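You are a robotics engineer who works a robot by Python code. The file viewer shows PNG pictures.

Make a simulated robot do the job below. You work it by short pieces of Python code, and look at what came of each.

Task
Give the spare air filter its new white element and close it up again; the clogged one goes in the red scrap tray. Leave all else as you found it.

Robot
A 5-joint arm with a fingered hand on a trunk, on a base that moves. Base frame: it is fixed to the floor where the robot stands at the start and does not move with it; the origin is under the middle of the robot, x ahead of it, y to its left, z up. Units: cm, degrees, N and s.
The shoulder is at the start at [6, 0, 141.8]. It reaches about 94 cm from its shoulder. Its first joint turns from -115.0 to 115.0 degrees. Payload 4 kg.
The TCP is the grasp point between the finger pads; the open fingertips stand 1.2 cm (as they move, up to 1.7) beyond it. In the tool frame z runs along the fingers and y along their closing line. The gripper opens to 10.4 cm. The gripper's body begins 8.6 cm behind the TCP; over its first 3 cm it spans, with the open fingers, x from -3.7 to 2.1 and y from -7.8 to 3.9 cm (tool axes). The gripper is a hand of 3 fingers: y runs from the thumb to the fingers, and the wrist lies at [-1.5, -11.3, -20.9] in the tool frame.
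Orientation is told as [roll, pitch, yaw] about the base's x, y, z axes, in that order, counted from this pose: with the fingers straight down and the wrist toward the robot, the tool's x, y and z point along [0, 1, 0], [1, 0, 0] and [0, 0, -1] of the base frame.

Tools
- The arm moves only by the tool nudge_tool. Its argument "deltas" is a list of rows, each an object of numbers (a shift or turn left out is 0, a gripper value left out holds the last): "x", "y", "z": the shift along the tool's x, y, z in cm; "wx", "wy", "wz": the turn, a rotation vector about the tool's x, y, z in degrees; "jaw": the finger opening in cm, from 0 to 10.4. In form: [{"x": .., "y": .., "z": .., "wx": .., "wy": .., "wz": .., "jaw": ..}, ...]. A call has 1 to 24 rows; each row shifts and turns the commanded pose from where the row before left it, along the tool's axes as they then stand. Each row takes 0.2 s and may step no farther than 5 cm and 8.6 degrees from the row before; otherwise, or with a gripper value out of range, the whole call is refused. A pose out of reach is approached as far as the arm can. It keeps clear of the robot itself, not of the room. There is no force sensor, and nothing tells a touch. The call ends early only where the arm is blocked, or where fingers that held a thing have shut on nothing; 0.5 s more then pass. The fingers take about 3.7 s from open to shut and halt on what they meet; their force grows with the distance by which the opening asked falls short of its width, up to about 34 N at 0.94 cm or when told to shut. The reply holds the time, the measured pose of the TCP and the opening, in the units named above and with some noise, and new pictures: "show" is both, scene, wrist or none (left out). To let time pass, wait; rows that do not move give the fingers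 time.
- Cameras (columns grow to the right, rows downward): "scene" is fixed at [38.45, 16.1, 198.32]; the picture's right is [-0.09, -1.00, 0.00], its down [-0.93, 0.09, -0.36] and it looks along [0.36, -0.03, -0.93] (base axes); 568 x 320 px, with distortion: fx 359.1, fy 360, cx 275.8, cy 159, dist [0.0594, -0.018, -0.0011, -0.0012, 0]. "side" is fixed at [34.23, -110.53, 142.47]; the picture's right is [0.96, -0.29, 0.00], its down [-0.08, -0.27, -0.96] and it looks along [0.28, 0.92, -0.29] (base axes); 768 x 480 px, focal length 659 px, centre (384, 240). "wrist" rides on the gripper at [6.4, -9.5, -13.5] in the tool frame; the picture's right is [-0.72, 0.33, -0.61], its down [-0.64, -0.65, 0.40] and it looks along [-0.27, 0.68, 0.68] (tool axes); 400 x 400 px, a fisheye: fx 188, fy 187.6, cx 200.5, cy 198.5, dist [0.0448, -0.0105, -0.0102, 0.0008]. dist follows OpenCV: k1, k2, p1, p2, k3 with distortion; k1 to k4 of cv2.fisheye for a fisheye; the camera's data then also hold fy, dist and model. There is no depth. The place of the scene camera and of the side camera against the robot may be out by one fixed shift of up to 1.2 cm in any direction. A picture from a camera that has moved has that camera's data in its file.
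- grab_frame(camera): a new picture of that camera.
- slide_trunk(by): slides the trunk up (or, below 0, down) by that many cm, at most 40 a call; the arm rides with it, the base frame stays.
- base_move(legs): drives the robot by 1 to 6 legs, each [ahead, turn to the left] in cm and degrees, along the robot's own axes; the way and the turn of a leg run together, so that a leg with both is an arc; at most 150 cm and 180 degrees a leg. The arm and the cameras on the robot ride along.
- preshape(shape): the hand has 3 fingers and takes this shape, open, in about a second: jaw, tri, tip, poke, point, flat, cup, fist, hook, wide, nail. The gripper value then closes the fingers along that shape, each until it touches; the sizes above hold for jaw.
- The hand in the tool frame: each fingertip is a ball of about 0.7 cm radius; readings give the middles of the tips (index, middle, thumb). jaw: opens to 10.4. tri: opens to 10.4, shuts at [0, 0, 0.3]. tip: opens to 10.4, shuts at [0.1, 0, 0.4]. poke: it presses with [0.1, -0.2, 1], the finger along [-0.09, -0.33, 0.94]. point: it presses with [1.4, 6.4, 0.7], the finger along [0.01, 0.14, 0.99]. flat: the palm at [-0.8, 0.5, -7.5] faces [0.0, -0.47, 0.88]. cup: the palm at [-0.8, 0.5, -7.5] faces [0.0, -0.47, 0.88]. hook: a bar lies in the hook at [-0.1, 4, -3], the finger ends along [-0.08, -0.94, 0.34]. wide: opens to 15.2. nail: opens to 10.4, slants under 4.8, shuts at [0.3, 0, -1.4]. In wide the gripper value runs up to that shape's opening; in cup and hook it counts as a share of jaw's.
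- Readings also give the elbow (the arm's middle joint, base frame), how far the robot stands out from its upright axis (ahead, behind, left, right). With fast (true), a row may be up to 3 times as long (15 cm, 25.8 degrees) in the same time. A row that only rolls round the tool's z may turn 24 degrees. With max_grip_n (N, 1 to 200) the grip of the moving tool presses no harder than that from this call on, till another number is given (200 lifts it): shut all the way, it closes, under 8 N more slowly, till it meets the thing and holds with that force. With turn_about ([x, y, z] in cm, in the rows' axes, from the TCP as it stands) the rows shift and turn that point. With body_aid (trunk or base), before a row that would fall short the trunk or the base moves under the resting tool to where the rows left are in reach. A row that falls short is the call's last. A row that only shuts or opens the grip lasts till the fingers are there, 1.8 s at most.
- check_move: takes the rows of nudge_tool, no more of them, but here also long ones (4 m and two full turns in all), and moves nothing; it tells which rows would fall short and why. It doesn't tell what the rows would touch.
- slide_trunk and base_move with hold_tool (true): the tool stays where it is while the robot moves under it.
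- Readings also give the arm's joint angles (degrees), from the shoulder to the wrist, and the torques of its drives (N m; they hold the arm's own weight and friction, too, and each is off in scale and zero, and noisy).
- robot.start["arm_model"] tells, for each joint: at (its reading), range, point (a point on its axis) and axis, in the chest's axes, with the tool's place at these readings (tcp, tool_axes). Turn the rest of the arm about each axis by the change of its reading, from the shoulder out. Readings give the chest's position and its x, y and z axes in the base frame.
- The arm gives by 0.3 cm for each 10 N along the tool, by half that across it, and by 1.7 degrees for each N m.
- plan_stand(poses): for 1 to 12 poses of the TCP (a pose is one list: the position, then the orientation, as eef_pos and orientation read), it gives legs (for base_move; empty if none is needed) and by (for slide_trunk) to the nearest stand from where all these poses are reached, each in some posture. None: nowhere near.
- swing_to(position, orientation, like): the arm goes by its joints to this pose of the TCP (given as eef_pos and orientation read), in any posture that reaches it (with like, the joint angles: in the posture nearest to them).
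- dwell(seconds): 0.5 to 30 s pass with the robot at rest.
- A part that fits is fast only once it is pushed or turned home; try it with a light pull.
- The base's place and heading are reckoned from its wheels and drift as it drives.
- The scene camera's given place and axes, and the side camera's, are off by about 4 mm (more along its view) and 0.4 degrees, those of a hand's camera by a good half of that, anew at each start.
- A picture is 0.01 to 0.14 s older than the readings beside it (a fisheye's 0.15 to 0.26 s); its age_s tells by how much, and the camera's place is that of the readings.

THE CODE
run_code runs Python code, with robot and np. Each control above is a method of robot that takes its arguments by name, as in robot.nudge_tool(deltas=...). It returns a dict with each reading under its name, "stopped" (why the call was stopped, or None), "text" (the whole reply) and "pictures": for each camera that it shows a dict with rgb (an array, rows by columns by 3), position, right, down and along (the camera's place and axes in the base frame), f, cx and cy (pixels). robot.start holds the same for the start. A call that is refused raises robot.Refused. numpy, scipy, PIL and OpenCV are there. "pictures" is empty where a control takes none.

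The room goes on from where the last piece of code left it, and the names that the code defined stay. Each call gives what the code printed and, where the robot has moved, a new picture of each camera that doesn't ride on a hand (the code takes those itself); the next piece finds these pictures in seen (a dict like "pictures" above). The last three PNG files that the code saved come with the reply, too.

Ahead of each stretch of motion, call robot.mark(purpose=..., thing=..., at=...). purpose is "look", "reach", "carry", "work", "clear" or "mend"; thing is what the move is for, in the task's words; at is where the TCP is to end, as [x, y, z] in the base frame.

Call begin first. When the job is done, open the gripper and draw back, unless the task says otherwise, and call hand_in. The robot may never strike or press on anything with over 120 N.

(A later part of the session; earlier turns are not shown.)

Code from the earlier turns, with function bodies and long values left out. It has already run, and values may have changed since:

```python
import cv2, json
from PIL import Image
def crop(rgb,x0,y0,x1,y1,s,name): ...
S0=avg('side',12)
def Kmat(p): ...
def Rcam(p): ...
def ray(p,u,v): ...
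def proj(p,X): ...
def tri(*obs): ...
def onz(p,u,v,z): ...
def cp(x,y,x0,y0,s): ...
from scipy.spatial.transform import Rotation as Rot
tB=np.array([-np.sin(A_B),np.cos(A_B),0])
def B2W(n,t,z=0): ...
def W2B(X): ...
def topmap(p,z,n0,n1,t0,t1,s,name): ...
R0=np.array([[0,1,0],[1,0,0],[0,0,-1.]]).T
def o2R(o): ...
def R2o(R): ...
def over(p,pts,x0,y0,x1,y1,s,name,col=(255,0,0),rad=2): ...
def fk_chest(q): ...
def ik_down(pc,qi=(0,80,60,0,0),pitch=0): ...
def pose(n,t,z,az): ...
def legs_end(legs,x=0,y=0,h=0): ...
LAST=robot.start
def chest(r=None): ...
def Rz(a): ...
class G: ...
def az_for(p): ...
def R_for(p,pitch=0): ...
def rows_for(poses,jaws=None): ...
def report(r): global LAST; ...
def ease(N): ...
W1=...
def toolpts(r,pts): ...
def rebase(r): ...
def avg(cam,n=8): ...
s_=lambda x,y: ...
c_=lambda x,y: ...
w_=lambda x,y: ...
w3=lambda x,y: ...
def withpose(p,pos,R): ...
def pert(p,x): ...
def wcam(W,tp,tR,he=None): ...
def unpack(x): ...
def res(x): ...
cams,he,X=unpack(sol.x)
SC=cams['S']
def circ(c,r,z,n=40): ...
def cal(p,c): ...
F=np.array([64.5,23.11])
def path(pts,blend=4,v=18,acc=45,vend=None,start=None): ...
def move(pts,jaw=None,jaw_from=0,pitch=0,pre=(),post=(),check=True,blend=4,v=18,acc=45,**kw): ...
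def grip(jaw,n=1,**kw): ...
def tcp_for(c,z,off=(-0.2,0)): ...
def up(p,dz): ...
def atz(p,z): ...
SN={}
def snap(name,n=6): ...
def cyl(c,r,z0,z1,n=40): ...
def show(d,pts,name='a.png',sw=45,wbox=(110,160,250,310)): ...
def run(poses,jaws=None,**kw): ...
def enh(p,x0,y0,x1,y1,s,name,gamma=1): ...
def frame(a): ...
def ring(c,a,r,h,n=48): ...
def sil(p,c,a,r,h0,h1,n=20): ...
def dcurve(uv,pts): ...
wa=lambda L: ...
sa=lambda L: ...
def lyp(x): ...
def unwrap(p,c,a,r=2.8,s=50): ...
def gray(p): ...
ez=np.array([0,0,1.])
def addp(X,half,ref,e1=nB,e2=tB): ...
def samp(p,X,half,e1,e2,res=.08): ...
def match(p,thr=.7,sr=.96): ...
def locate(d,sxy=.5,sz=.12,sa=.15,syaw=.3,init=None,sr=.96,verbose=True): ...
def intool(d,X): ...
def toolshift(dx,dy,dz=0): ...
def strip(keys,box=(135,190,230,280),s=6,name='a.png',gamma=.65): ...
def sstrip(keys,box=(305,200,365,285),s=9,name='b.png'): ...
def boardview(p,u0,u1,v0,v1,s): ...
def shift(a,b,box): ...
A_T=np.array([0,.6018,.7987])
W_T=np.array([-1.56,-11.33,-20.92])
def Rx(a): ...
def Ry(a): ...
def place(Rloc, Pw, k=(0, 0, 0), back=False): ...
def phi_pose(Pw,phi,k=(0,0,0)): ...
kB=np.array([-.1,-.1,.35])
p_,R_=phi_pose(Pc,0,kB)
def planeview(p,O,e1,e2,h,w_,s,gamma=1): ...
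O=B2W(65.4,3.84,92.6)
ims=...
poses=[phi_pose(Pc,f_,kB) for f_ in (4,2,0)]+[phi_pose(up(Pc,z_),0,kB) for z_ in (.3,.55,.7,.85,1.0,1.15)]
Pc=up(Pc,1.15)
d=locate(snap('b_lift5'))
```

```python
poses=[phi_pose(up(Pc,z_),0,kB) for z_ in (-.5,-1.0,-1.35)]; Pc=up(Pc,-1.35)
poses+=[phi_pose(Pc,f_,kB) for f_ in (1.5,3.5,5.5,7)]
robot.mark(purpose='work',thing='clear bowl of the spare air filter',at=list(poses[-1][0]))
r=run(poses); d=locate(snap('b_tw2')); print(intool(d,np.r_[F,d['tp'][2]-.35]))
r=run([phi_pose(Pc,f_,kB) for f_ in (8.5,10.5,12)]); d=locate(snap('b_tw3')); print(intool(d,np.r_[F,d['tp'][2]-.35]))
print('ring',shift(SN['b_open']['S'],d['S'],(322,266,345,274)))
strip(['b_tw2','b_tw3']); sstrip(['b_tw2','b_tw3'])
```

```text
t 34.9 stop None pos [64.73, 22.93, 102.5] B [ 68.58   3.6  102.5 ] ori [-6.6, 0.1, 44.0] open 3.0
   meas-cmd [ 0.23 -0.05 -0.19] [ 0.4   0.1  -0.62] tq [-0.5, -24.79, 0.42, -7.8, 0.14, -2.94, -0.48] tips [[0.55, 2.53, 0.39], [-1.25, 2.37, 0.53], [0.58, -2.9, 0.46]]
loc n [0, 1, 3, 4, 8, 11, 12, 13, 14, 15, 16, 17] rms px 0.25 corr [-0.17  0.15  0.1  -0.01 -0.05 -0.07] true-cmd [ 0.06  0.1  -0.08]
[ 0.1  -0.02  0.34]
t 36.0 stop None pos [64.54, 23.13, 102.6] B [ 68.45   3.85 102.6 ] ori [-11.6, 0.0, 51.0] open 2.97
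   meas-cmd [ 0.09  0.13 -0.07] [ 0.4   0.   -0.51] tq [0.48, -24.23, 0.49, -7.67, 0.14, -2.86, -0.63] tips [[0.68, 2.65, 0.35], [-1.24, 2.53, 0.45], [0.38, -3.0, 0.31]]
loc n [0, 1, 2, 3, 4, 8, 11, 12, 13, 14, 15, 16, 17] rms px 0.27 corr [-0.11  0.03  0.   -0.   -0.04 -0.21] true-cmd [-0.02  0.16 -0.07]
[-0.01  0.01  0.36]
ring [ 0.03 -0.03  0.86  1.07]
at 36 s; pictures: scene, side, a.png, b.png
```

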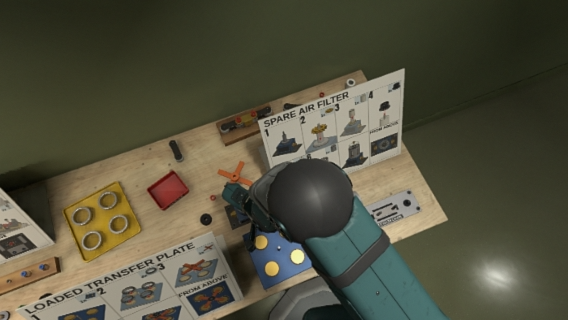

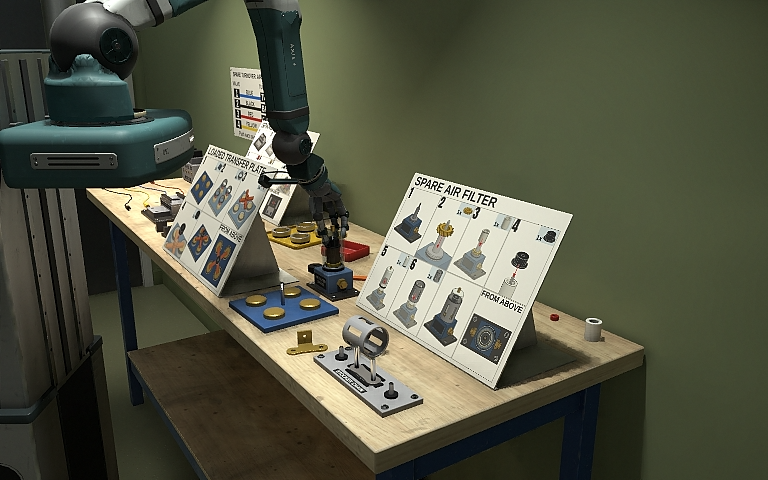

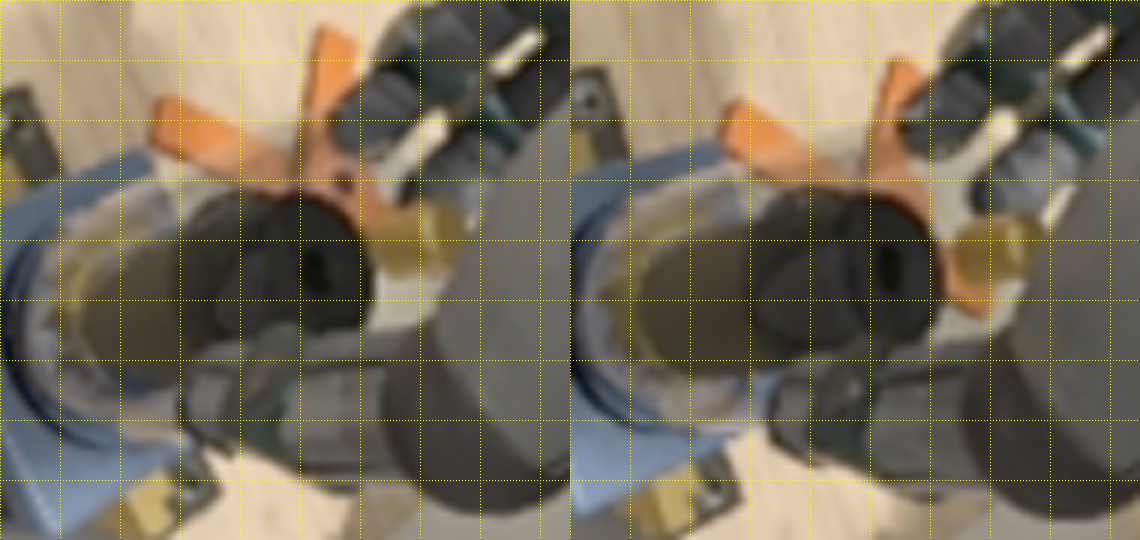

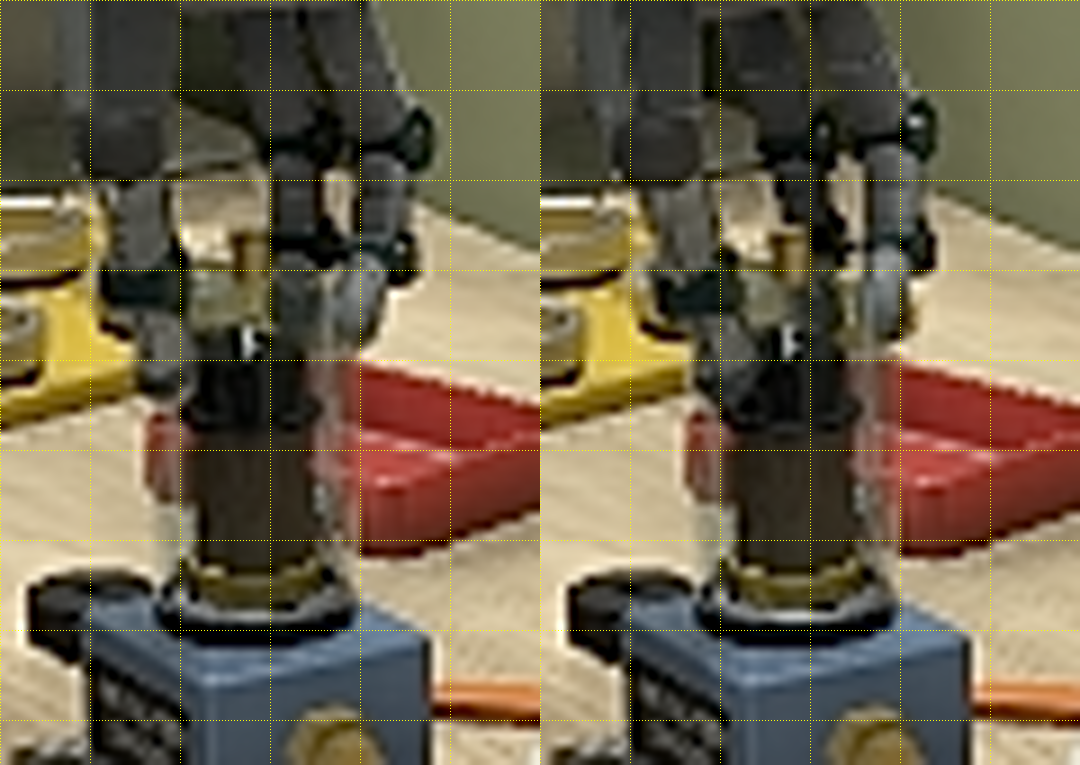

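```python
def tipaz(d):
    T=d['tp']+np.array(d['r']['fingertips'])@d['tR'].T; v=T[:,:2]-F
    return np.degrees(np.arctan2(v[:,1],v[:,0])).round(1),np.linalg.norm(v,axis=1).round(2),T[:,2].round(2)
robot.mark(purpose='work',thing='clear bowl of the spare air filter',at=list(phi_pose(Pc,30,kB)[0]))
r=run([phi_pose(Pc,f_,kB) for f_ in (14,17,20,23,26,28.5,30)]); d=locate(snap('b_tw4')); print(intool(d,np.r_[F,d['tp'][2]-.35]))
for k in ('b_lift5','b_tw2','b_tw3','b_tw4'): print(k,tipaz(SN[k]))
print('ring',shift(SN['b_open']['S'],d['S'],(322,266,345,274)))
strip(['b_tw3','b_tw4'],box=(120,170,230,280)); sstrip(['b_open','b_tw3','b_tw4'])
```

```text
t 37.8 stop None pos [64.13, 23.28, 102.52] B [ 68.1    4.11 102.52] ori [-29.6, -0.7, 71.4] open 3.02
   meas-cmd [-0.18  0.29 -0.08] [ 0.4  -0.7  -0.22] tq [-1.47, -24.46, 0.33, -7.87, 0.14, -3.35, -0.65] tips [[0.69, 2.42, 0.39], [-1.15, 2.53, 0.52], [-0.3, -3.23, 0.31]]
loc n [0, 1, 2, 3, 4, 11, 12, 13, 14, 16] rms px 0.35 corr [-0.06  0.23 -0.13 -0.01  0.04 -0.62] true-cmd [-0.24  0.52 -0.22]
[-0.3  -0.24  0.57]
b_lift5 (array([  50.1,   12.1, -148.9]), array([2.7 , 2.73, 3.  ]), array([102.34, 102.15, 102.27]))
b_tw2 (array([  53.7,   14.2, -145.2]), array([2.59, 2.76, 2.91]), array([102.15, 102.22, 102.08]))
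b_tw3 (array([  65.2,   25. , -136.7]), array([2.73, 2.8 , 3.03]), array([102.13, 102.41, 102.22]))
b_tw4 (array([  90.3,   56.2, -111.6]), array([2.83, 2.86, 2.99]), array([101.73, 102.53, 102.23]))
ring [ 0.01 -0.05  0.83  2.03]
at 38 s; pictures: scene, side, a.png, b.png
```

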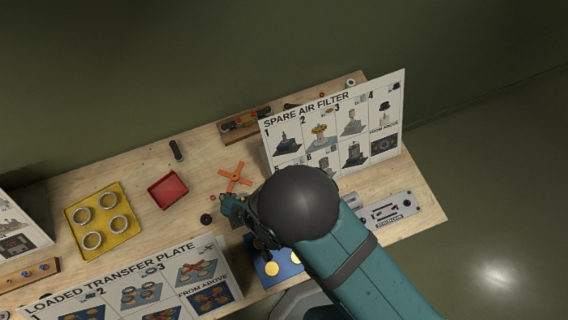

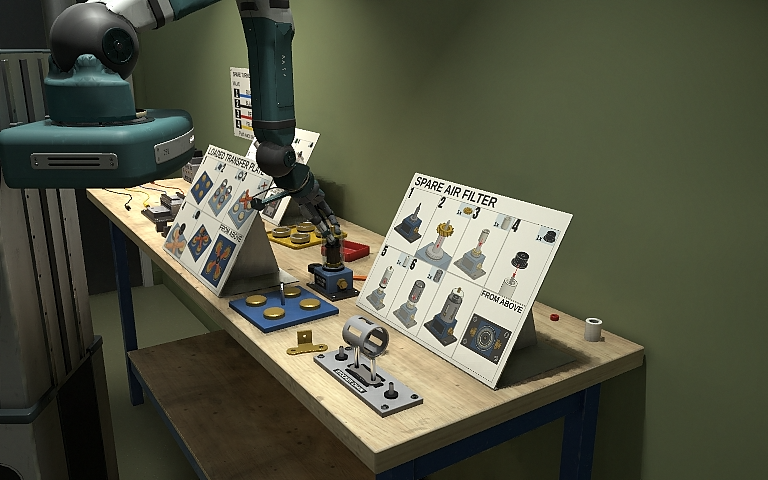

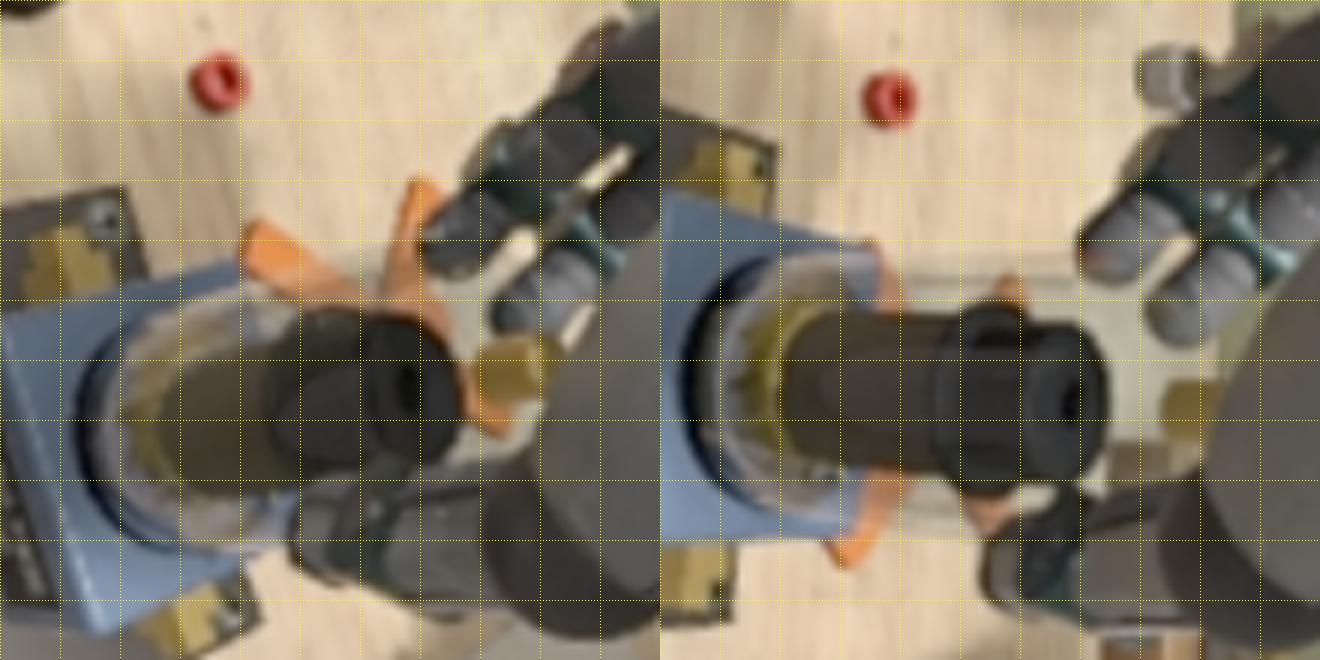

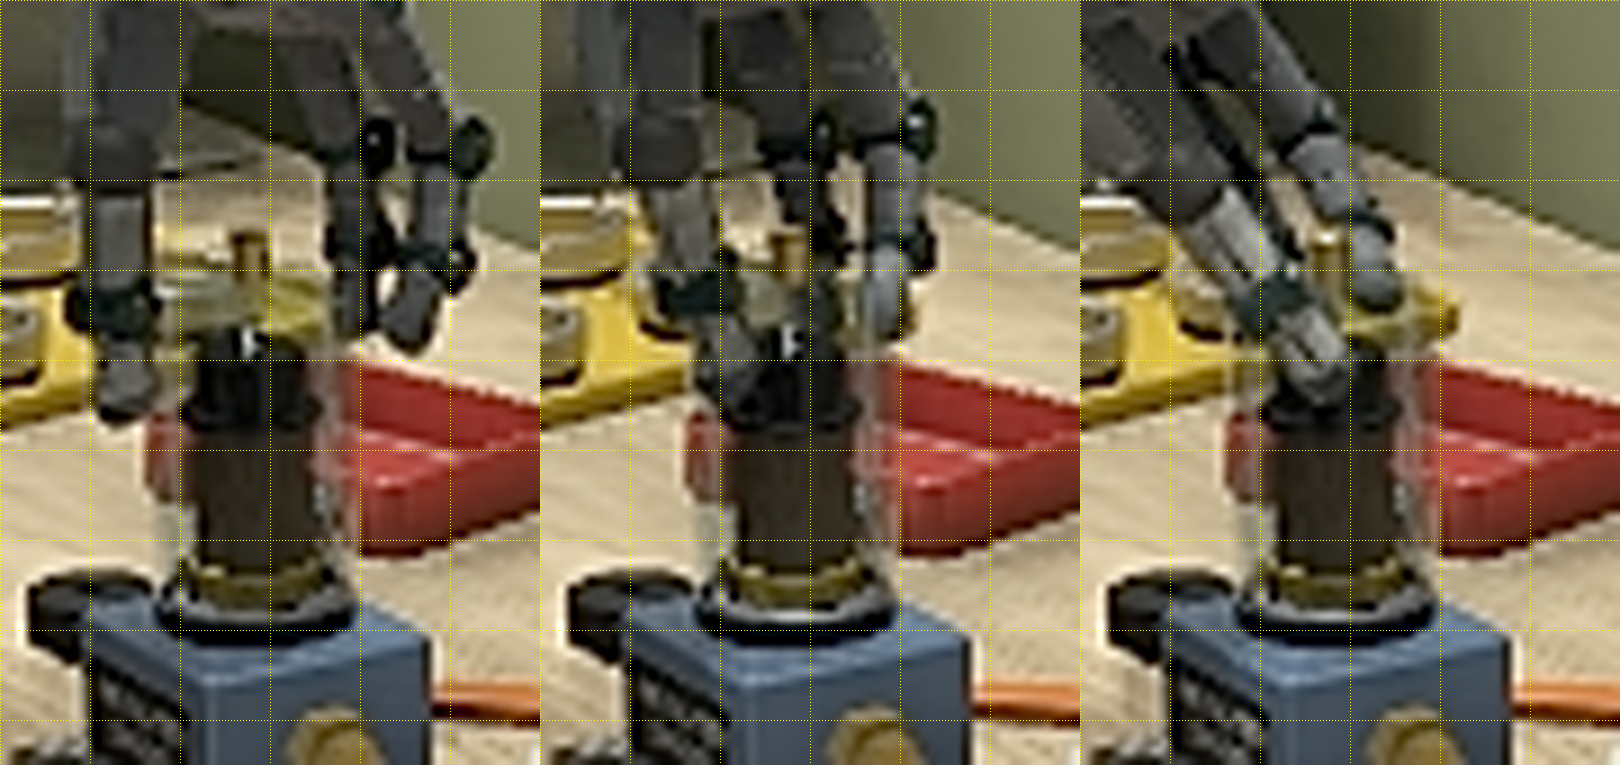

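```python
Pc=Pc+np.array([.15,-.25,0])
robot.mark(purpose='work',thing='clear bowl of the spare air filter',at=list(phi_pose(up(Pc,.5),30,kB)[0]))
r=run([phi_pose(up(Pc,z_),30,kB) for z_ in (.1,.3,.5)]); Pc=up(Pc,.5)
d=locate(snap('b_tw5')); print(intool(d,np.r_[F,d['tp'][2]-.35]),tipaz(d))
print('ring',shift(SN['b_tw4']['S'],d['S'],(322,266,345,274)),shift(SN['g_fell2']['S'],d['S'],(322,269,345,274)))
strip(['b_tw4','b_tw5'],box=(115,190,230,270),s=7); sstrip(['b_tw4','b_tw5'])
```

```text
t 38.7 stop None pos [64.28, 23.22, 102.59] B [ 68.23   4.01 102.59] ori [-29.4, -0.2, 71.4] open 3.02
   meas-cmd [-0.18  0.48 -0.51] [ 0.6  -0.2   0.12] tq [-0.98, -28.46, 0.45, -7.66, 0.1, -3.91, -0.59] tips [[0.69, 2.42, 0.39], [-1.15, 2.53, 0.52], [-0.09, -3.18, 0.28]]
loc n [0, 1, 2, 3, 4, 11, 12, 13, 14, 16] rms px 0.38 corr [-0.05  0.19 -0.    0.15 -0.11 -0.27] true-cmd [-0.23  0.67 -0.52]
[-0.14 -0.2   0.48] (array([  87.3,   52.7, -111.5]), array([2.73, 2.87, 2.99]), array([101.92, 102.71, 102.36]))
ring [ 0.   -0.    1.    0.21] [-0.1  -0.06  1.01  0.94]
at 39 s; pictures: scene, side, a.png, b.png
```

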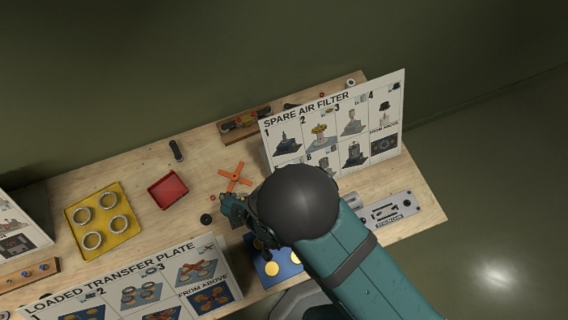

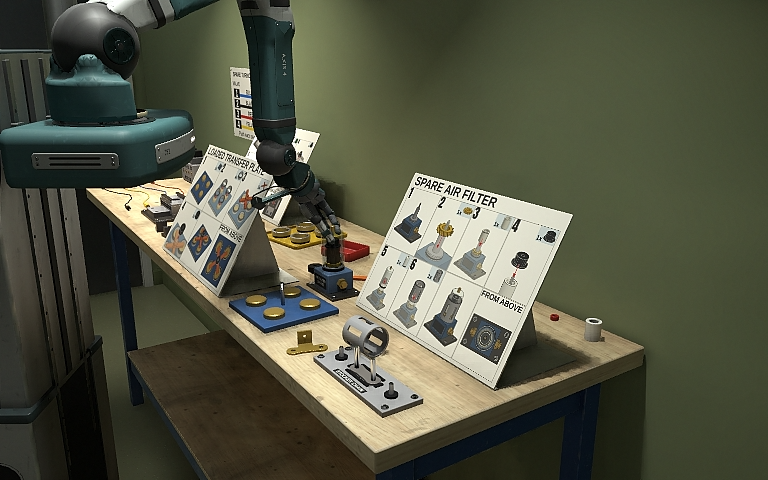

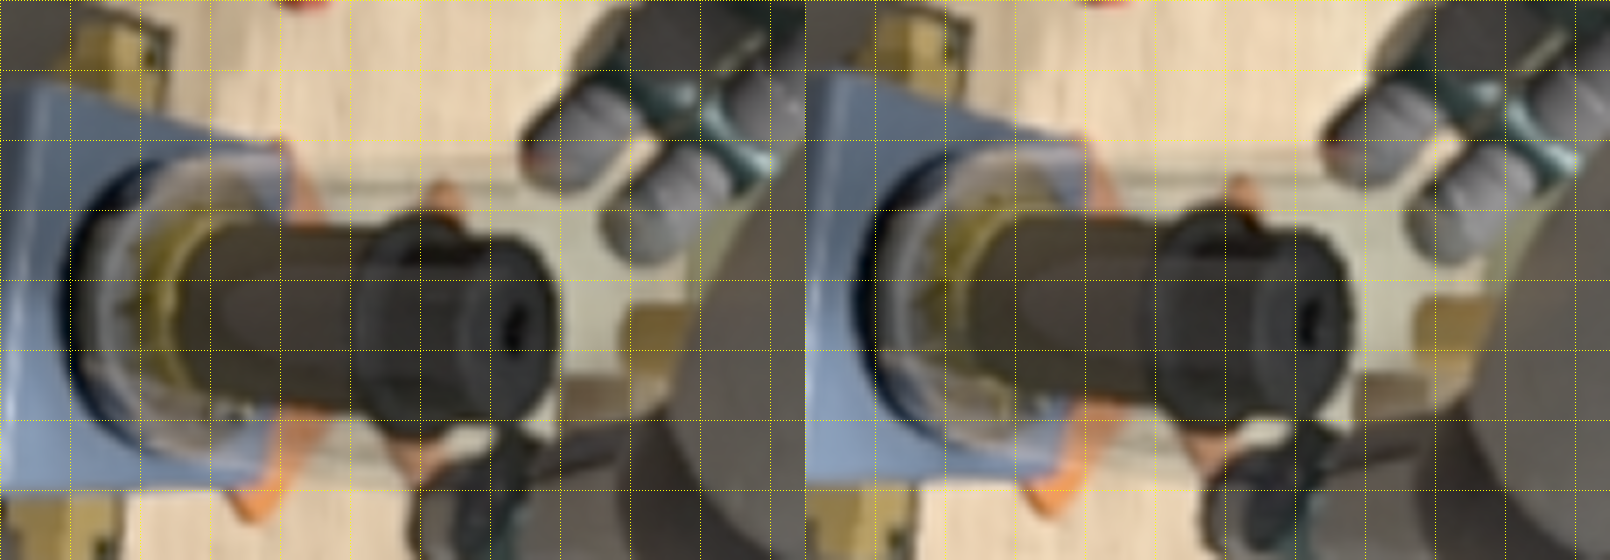

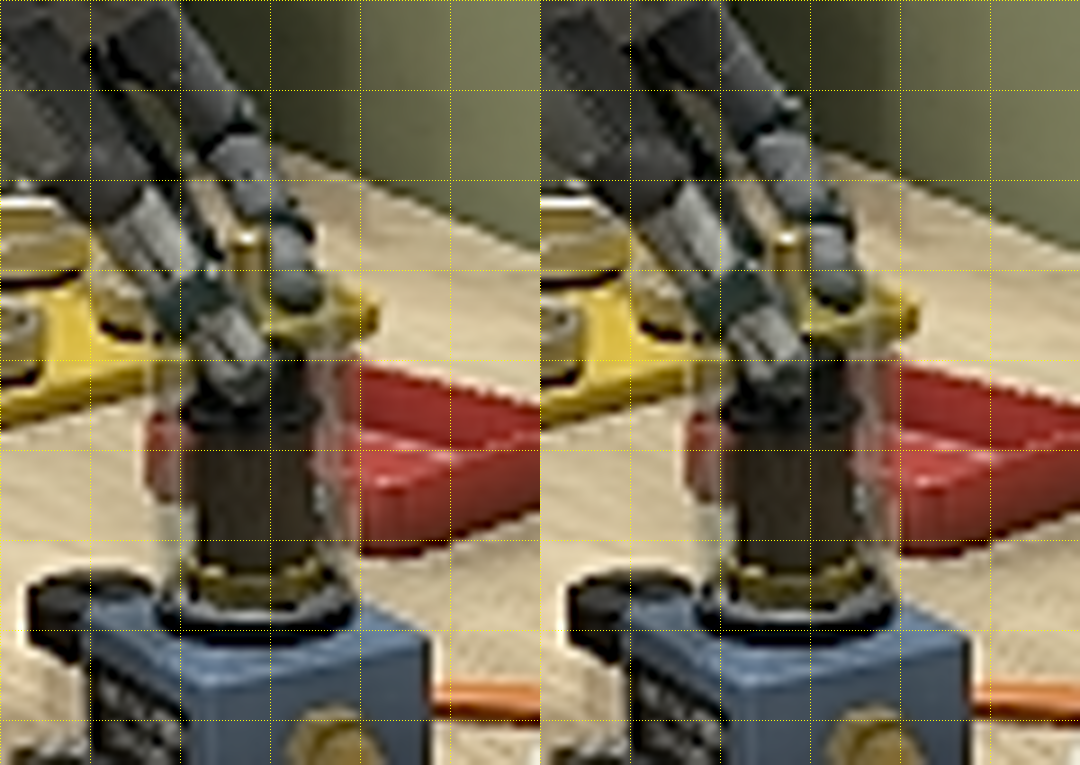

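```python
Sx=cal(avg('side',16),SC); ref=SN['g_fell2']['S']
np.set_printoptions(linewidth=200,suppress=True)
print(gray(ref)[222:232,328:337].round(0)); print(gray(Sx)[222:232,328:337].round(0))
print('nipple',shift(ref,Sx,(330,222,335,229)))
for nm,p in (('ref',ref),('open',SN['b_open']['S']),('l5',SN['b_lift5']['S']),('tw2',SN['b_tw2']['S']),('tw3',SN['b_tw3']['S']),('now',Sx)):
    b=p['f32'][266:275,328:339,2].mean(1); print(nm,b.round(1),(b/b[-2]).round(3))
D=np.clip(128+4*(Sx['f32']-ref['f32'])[215:285,305:365],0,255).astype(np.uint8); D2=np.clip(128+4*(SN['b_lift5']['S']['f32']-ref['f32'])[215:285,305:365],0,255).astype(np.uint8)
Image.fromarray(cv2.resize(np.hstack([D2,D]),None,fx=13,fy=13,interpolation=cv2.INTER_NEAREST)).save('a.png')
enh(SN['b_tw5']['W'],115,200,175,265,17,'b.png',.5)
```

```text
[[ 96.  89. 101. 105. 111. 112. 121. 107. 112.]
 [109. 126. 140. 139. 118. 114. 112. 105. 119.]
 [126. 136. 144. 152. 157. 151. 143. 143. 148.]
 [171. 179. 107.  68.  48.  74. 126. 172. 164.]
 [185. 197. 102. 228. 251. 133.  88. 170. 148.]
 [141. 146.  91.  26.  54.  70.  24. 199. 172.]
 [181. 167. 154.  43.  75.  89.  32. 192. 167.]
 [ 41.  30.  79.  47.  79.  90.  36. 145. 122.]
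 [ 87.  82.  99.  49.  77.  89.  38.  94. 108.]
 [ 81.  88.  89.  59.  72.  77.  77.  92.  65.]]
[[121. 110.  88.  20.  66.  77.  68.  54.  55.]
 [142. 121. 138.  68.  25.  35.  28.  41.  23.]
 [ 86. 149. 135.  89.  28.  27.  12.   6.   3.]
 [ 26. 101. 130. 121.  85. 109.  84. 129. 143.]
 [  8.  44. 101. 158. 253. 138.  61.  74.  99.]
 [  4.   3.  73.  26.  47.  62.  35. 100. 117.]
 [ 24.  20.  81.  42.  66.  80.  42.  80. 107.]
 [145.  72.  86.  42.  68.  81.  45.  68.  76.]
 [ 20.  63.  92.  40.  69.  80.  48.  52.  70.]
 [ 23.  30.  86.  51.  62.  77.  61.  53.  60.]]
nipple [ 0.14 -0.09  0.61 59.82]
ref [ 23.7  38.9 179.8  13.3   4.4   8.8 111.3 114.1 119. ] [0.208 0.341 1.576 0.117 0.039 0.077 0.975 1.    1.043]
open [ 15.1  25.1  75.5   8.5   1.9   6.3  89.6  93.4 101.3] [0.162 0.269 0.808 0.091 0.02  0.068 0.959 1.    1.084]
l5 [15.2 25.  76.   6.8  2.5  5.9 90.9 91.9 99.7] [0.166 0.273 0.827 0.074 0.028 0.065 0.989 1.    1.085]
tw2 [ 15.   27.4 103.2   8.3   3.6   7.6 102.7 104.6 111.8] [0.144 0.262 0.987 0.079 0.034 0.073 0.982 1.    1.069]
tw3 [ 18.3  31.8 138.4   8.6   5.3   8.1 108.  108.  114.8] [0.169 0.295 1.282 0.08  0.049 0.075 1.    1.    1.063]
now [ 15.4  29.  118.5   4.5   7.5   8.8 114.7 110.4 117.6] [0.14  0.263 1.074 0.041 0.068 0.079 1.039 1.    1.065]
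at 39 s; pictures: a.png, b.png
```

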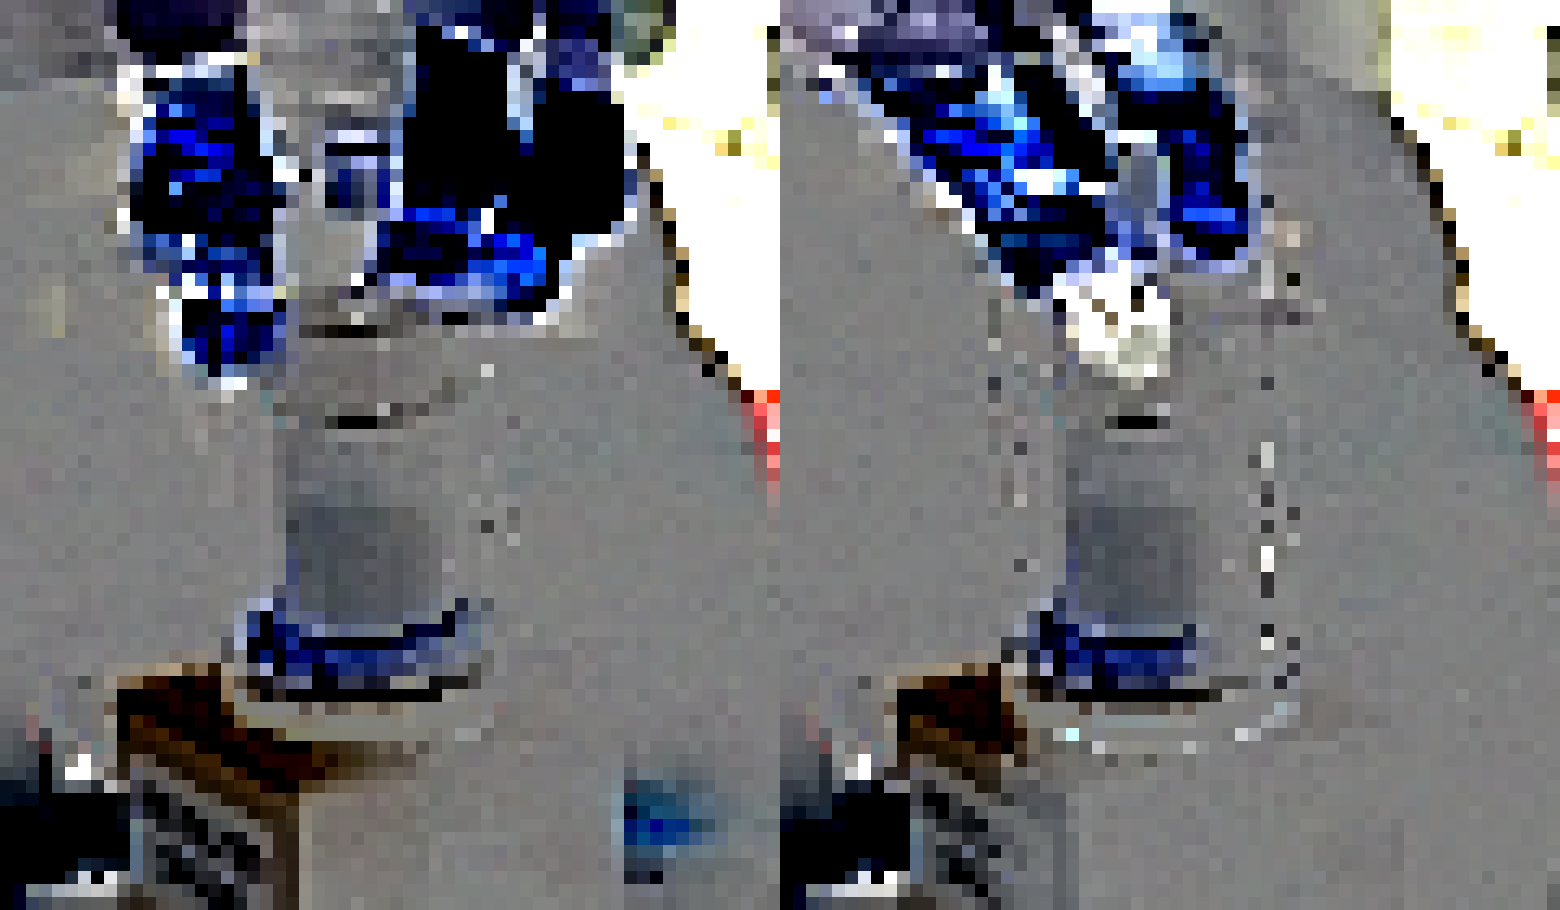

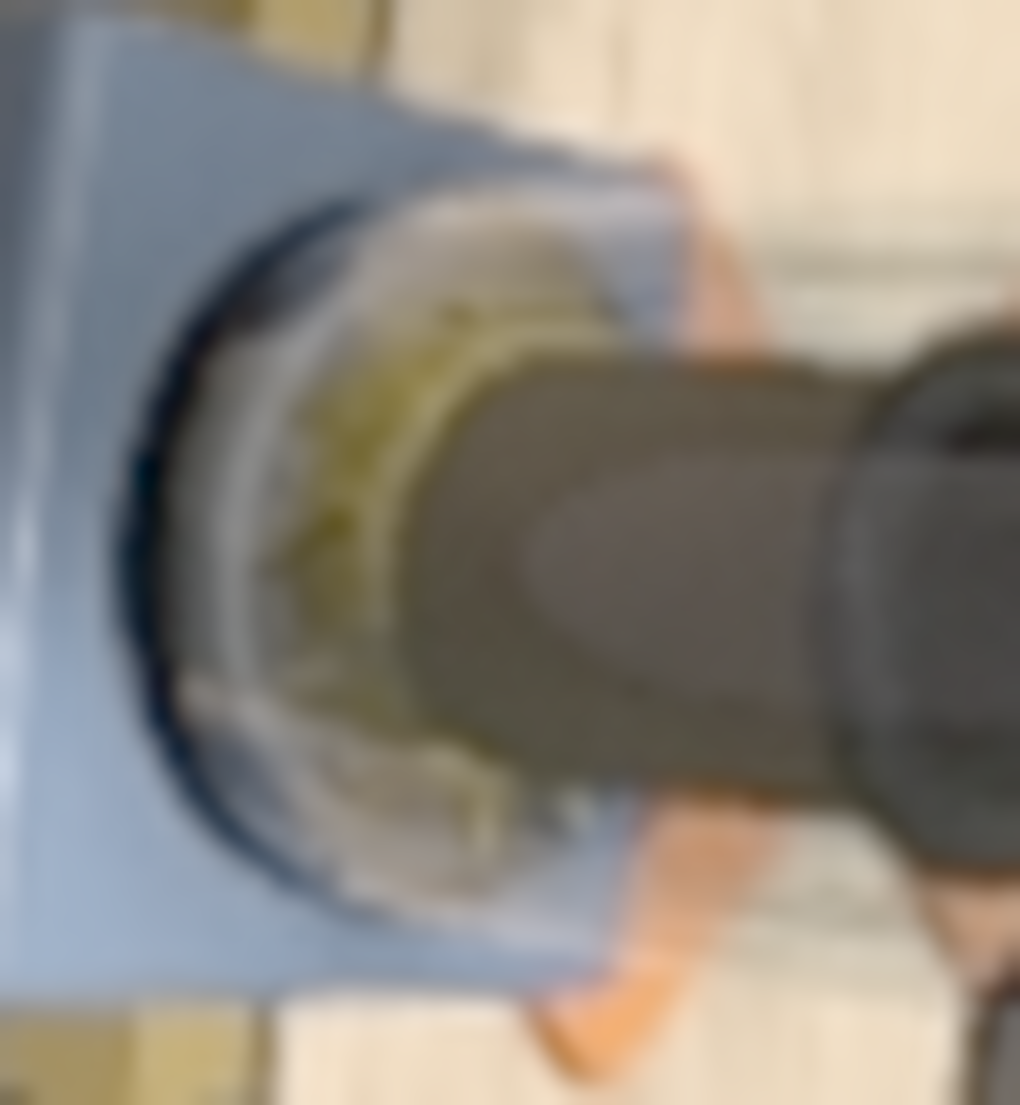

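```python
def rho_of(phi): return np.degrees(np.arctan2(np.sin(np.radians(phi)),.6018*np.cos(np.radians(phi))))
def phi_of(rho): return np.degrees(np.arctan2(.6018*np.sin(np.radians(rho)),np.cos(np.radians(rho))))
def prof(N,ramp=2):
    wv=np.minimum(1,np.minimum(np.arange(1,N+1),np.arange(N,0,-1))/(ramp+.5)); return np.cumsum(wv)/wv.sum()
def sweep(P0,P1,f0,f1,k,step=7.5,ramp=2):
    fs=np.linspace(f0,f1,200); Rs=[phi_pose(P0,f_,k)[1] for f_ in fs]
    L=np.r_[0,np.cumsum([Rot.from_matrix(a.T@b).magnitude() for a,b in zip(Rs[:-1],Rs[1:])])]*180/np.pi
    N=2
    while np.diff(np.r_[0,prof(N,ramp)]).max()*L[-1]>step: N+=1
    return [phi_pose(np.array(P0)+(np.array(P1)-P0)*s,np.interp(s*L[-1],L,fs),k) for s in prof(N,ramp)]
print(Pc)
P1=np.r_[F+[.1,-.17],101.3]
robot.mark(purpose='work',thing='clear bowl of the spare air filter',at=list(phi_pose(P1,-38,kB)[0]))
P0=Pc+[-.1,.15,-.5]
r=run([phi_pose(P0,30,kB)]*5,[None,6.2,6.2,6.2,6.2])
poses=sweep(P0,P1,30,-38,kB); print(len(poses),robot.check_move(deltas=rows_for(poses))['text'])
assert LAST['fingertips'][0][1]>3.3
r=run(poses); d=locate(snap('b_w1')); print(intool(d,np.r_[F,101.3]),tipaz(d))
show(d,np.vstack([cyl(F,2.3,95.3,103.1),circ(F,.5,103.1,16)]))
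```

```text
[ 64.67399449  22.56091287 102.85      ]
t 40.4 stop None pos [64.3, 23.07, 102.58] B [ 68.2    3.86 102.58] ori [-29.8, -0.1, 71.4] open 6.25
   meas-cmd [-0.06  0.18 -0.02] [ 0.2  -0.1  -0.09] tq [-0.57, -17.81, 0.35, -2.64, 0.14, -0.81, -0.24] tips [[0.61, 3.8, 0.35], [-1.1, 3.76, 0.42], [-0.01, -3.99, 0.37]]
16 every row is in reach
fingertips at the last pose, as now bent (base frame): [[68.6, 23.1, 101.8], [68.4, 21.8, 100.7], [60.9, 23.6, 101.5]]
t 44.0 stop None pos [64.73, 23.01, 101.79] B [ 68.6    3.68 101.79] ori [38.0, 0.0, -7.3] open 6.25
   meas-cmd [0.05 0.22 0.15] [0.   0.   0.21] tq [-0.16, -17.39, 0.46, -1.51, 0.12, -1.05, -0.32] tips [[0.61, 3.8, 0.35], [-1.1, 3.76, 0.42], [-0.01, -3.99, 0.37]]
loc n [0, 1, 3, 4, 8, 11, 12, 13, 14, 15, 16] rms px 0.33 corr [-0.16  0.08 -0.2  -0.08  0.03  0.28] true-cmd [-0.11  0.3  -0.05]
[-0.17 -0.07  0.23] (array([  3. , -16.3, 170. ]), array([3.93, 3.88, 3.92]), array([101.68, 100.58, 101.29]))
at 44 s; pictures: scene, side, a.png
```

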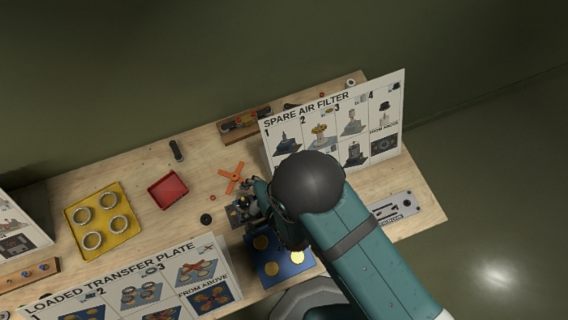

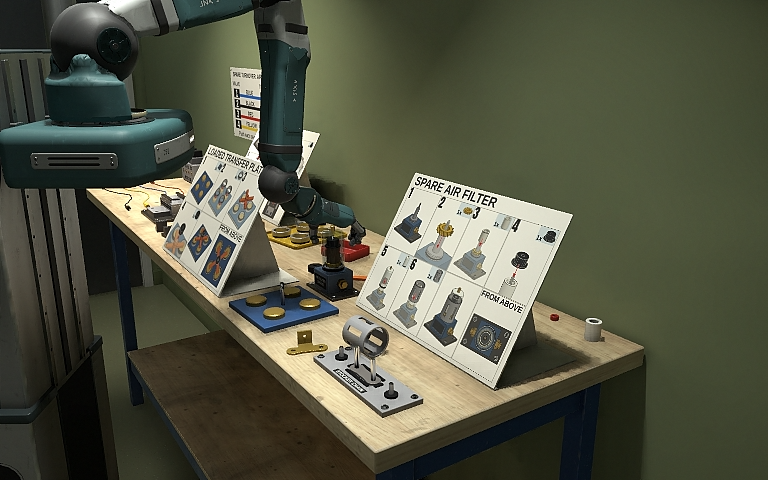

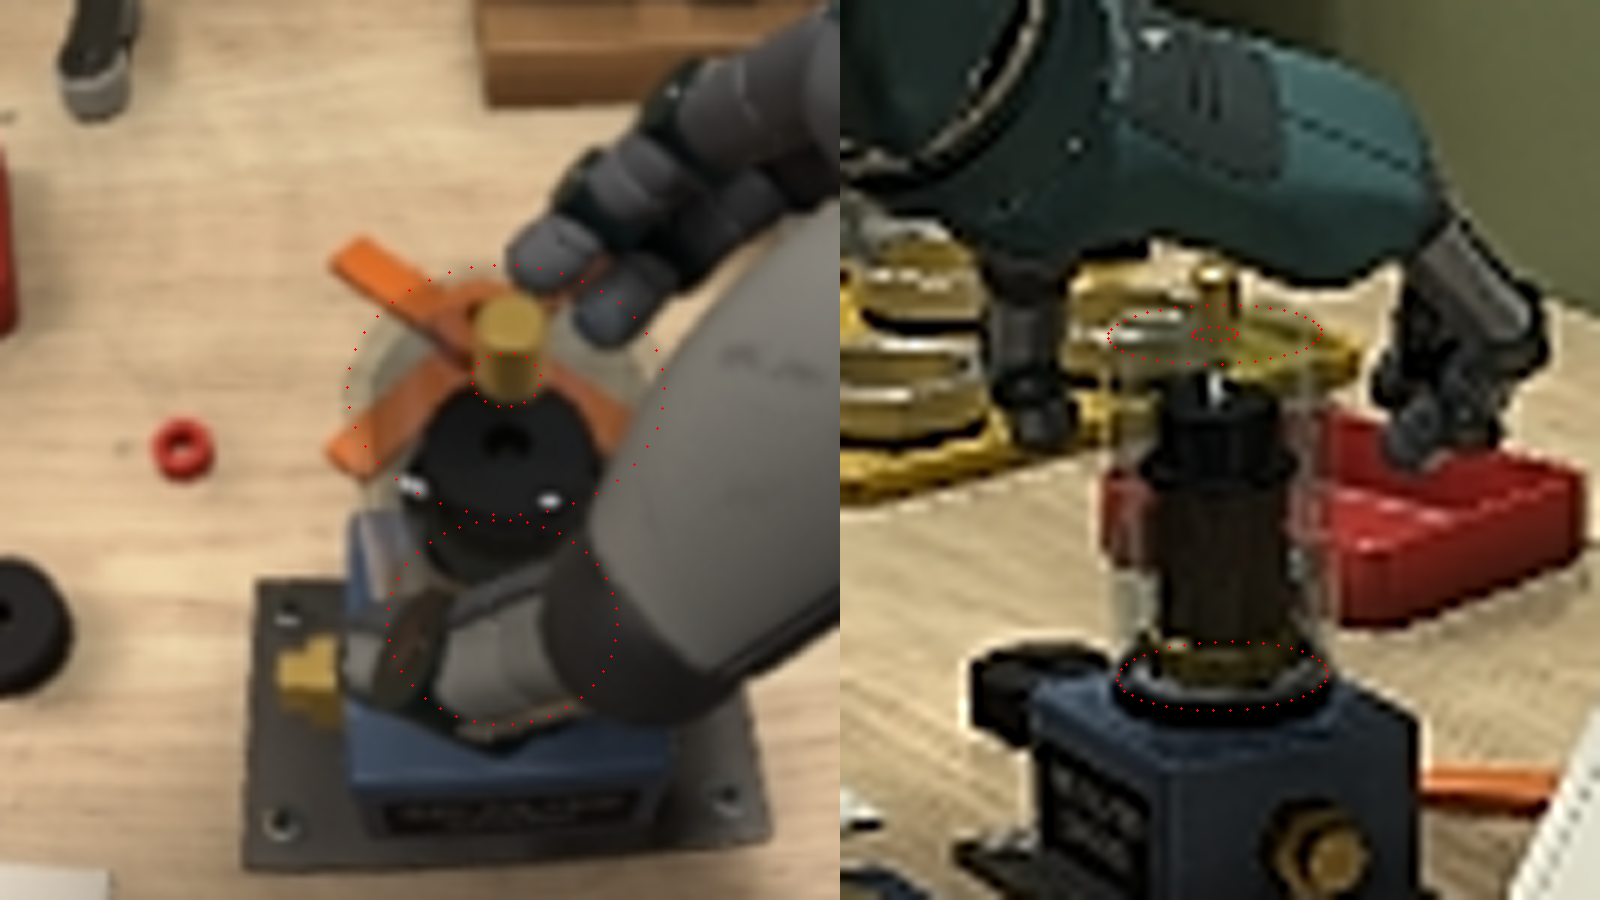

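```python
def ringrow(p): 
    b=p['f32'][266:275,328:339,2].mean(1); return (b/b[-2]).round(3)
P2=up(P1,.25)+[0,-.05,0]
robot.mark(purpose='work',thing='clear bowl of the spare air filter',at=list(phi_pose(P2,0,kB)[0]))
r=grip(3.6,max_grip_n=14)
r=run(sweep(P1,P2,-38,0,kB,step=6)); d=locate(snap('b_w2')); print(intool(d,np.r_[F,101.3]),tipaz(d))
print('ring',shift(SN['b_open']['S'],d['S'],(322,266,345,274)),ringrow(d['S']),ringrow(SN['b_w1']['S']))
strip(['b_grip2','b_w2']); sstrip(['b_grip2','b_w2'])
```

```text
t 45.1 stop None pos [64.53, 23.01, 101.7] B [ 68.41   3.73 101.7 ] ori [37.9, 0.1, -7.2] open 4.38
   meas-cmd [-0.15  0.22  0.06] [-0.1   0.1   0.31] tq [1.0, -19.26, 0.48, -3.51, 0.15, -1.39, -0.26] tips [[0.58, 2.72, 0.46], [-1.05, 2.79, 0.32], [-0.02, -3.02, 0.36]]
t 47.9 stop None pos [64.48, 23.24, 101.87] B [ 68.43   3.97 101.87] ori [0.0, -0.2, 34.5] open 4.19
   meas-cmd [-0.15  0.21 -0.03] [ 0.   -0.2  -0.04] tq [1.73, -21.07, 0.46, -5.6, 0.11, -1.87, -0.46] tips [[0.63, 2.64, 0.47], [-1.11, 2.67, 0.29], [0.18, -3.11, 0.28]]
loc n [0, 1, 3, 4, 8, 11, 12, 13, 14, 15, 16, 17] rms px 0.27 corr [-0.23  0.13 -0.02  0.31  0.01 -1.02] true-cmd [-0.38  0.34 -0.05]
[-0.36  0.06  0.55] (array([  54.4,   17.3, -156.1]), array([2.76, 2.71, 3.22]), array([101.4 , 101.58, 101.56]))
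ring [-0.01 -0.06  0.99  1.08] [0.166 0.27  0.808 0.02  0.04  0.108 1.039 1.    1.095] [0.367 0.579 1.548 0.054 0.009 0.026 1.029 1.    1.139]
at 48 s; pictures: scene, side, a.png, b.png
```

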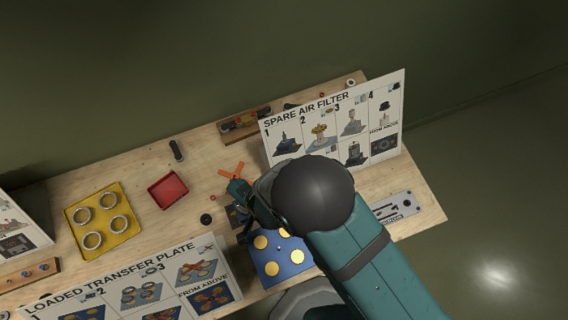

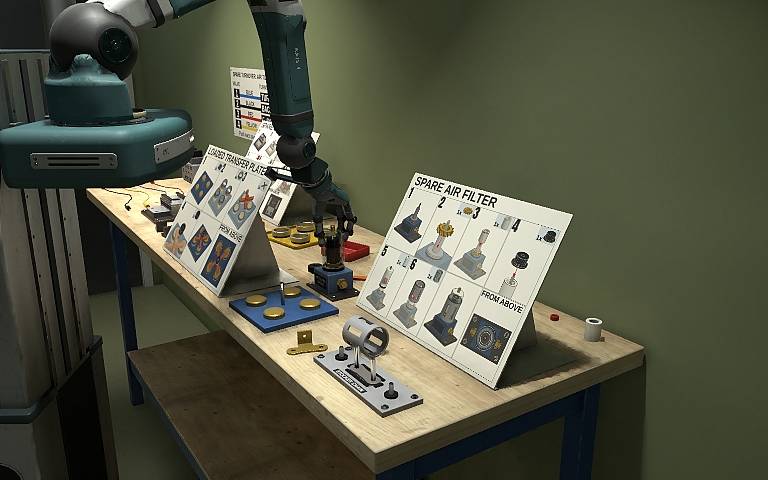

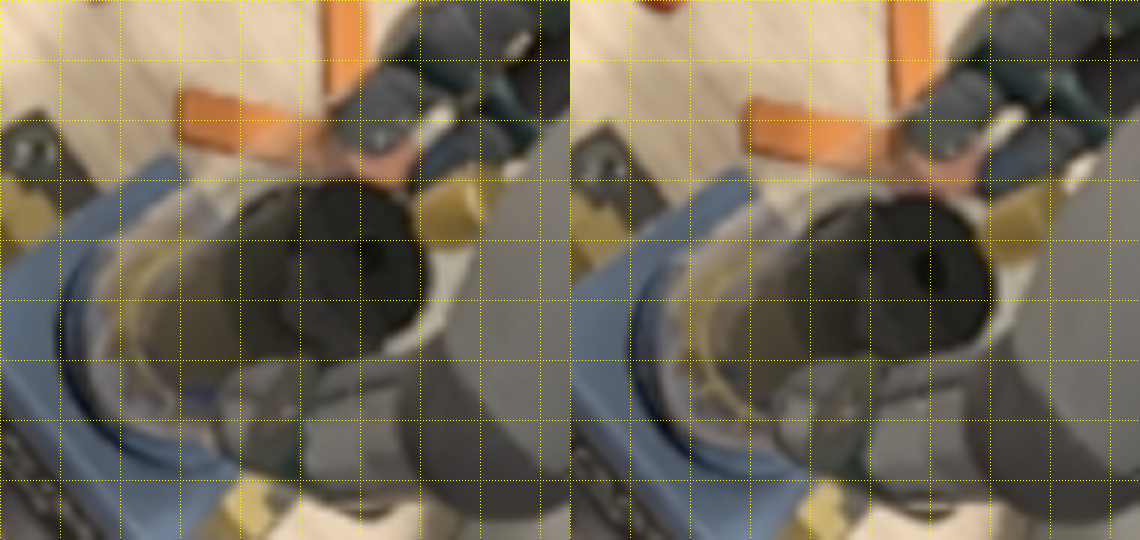

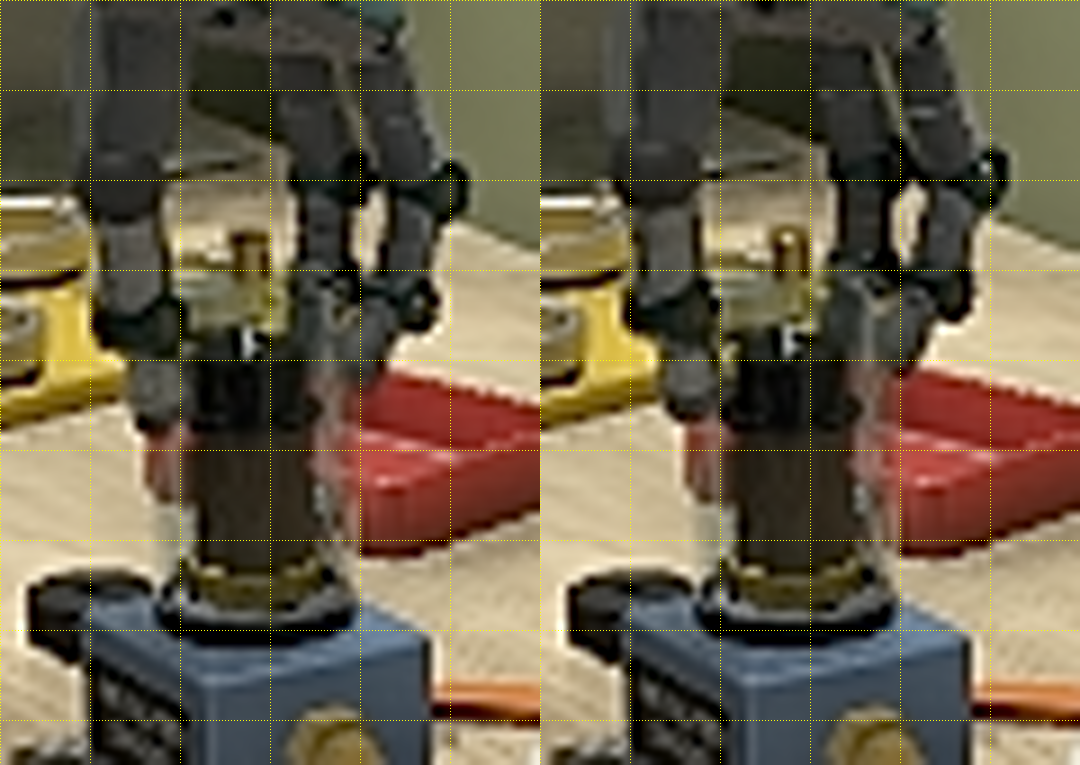

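```python
P3=up(P2,.12)+[.1,-.1,0]
robot.mark(purpose='work',thing='clear bowl of the spare air filter',at=list(phi_pose(P3,38,kB)[0]))
poses=sweep(P2,P3,0,38,kB,step=6)
r=run(poses+poses[-1:]); d=locate(snap('b_w3')); print(intool(d,np.r_[F,101.3]),tipaz(d))
print('ring',shift(SN['b_tw5']['S'],d['S'],(322,266,345,274)),ringrow(d['S']))
strip(['b_tw5','b_w3'],box=(115,190,230,270),s=7); sstrip(['b_tw5','b_w3'])
```

```text
t 50.5 stop None pos [64.14, 23.0, 101.92] B [ 68.03   3.84 101.92] ori [-37.6, -0.2, 77.8] open 4.18
   meas-cmd [-0.29  0.05  0.04] [ 0.4  -0.2   0.01] tq [1.35, -19.97, 0.26, -4.95, 0.16, -2.1, -0.67] tips [[0.65, 2.72, 0.4], [-1.06, 2.8, 0.4], [0.11, -2.99, 0.29]]
loc n [0, 1, 2, 4, 11, 12, 13, 14, 16] rms px 0.46 corr [-0.19  0.29 -0.11  0.04  0.03 -0.8 ] true-cmd [-0.48  0.34 -0.07]
[-0.14 -0.05  0.75] (array([  93.9,   66.8, -112.3]), array([2.9 , 2.89, 2.98]), array([101.11, 102.15, 101.5 ]))
ring [-0.06 -0.04  1.04  0.73] [0.156 0.215 0.76  0.008 0.053 0.184 1.089 1.    1.086]
at 51 s; pictures: scene, side, a.png, b.png
```

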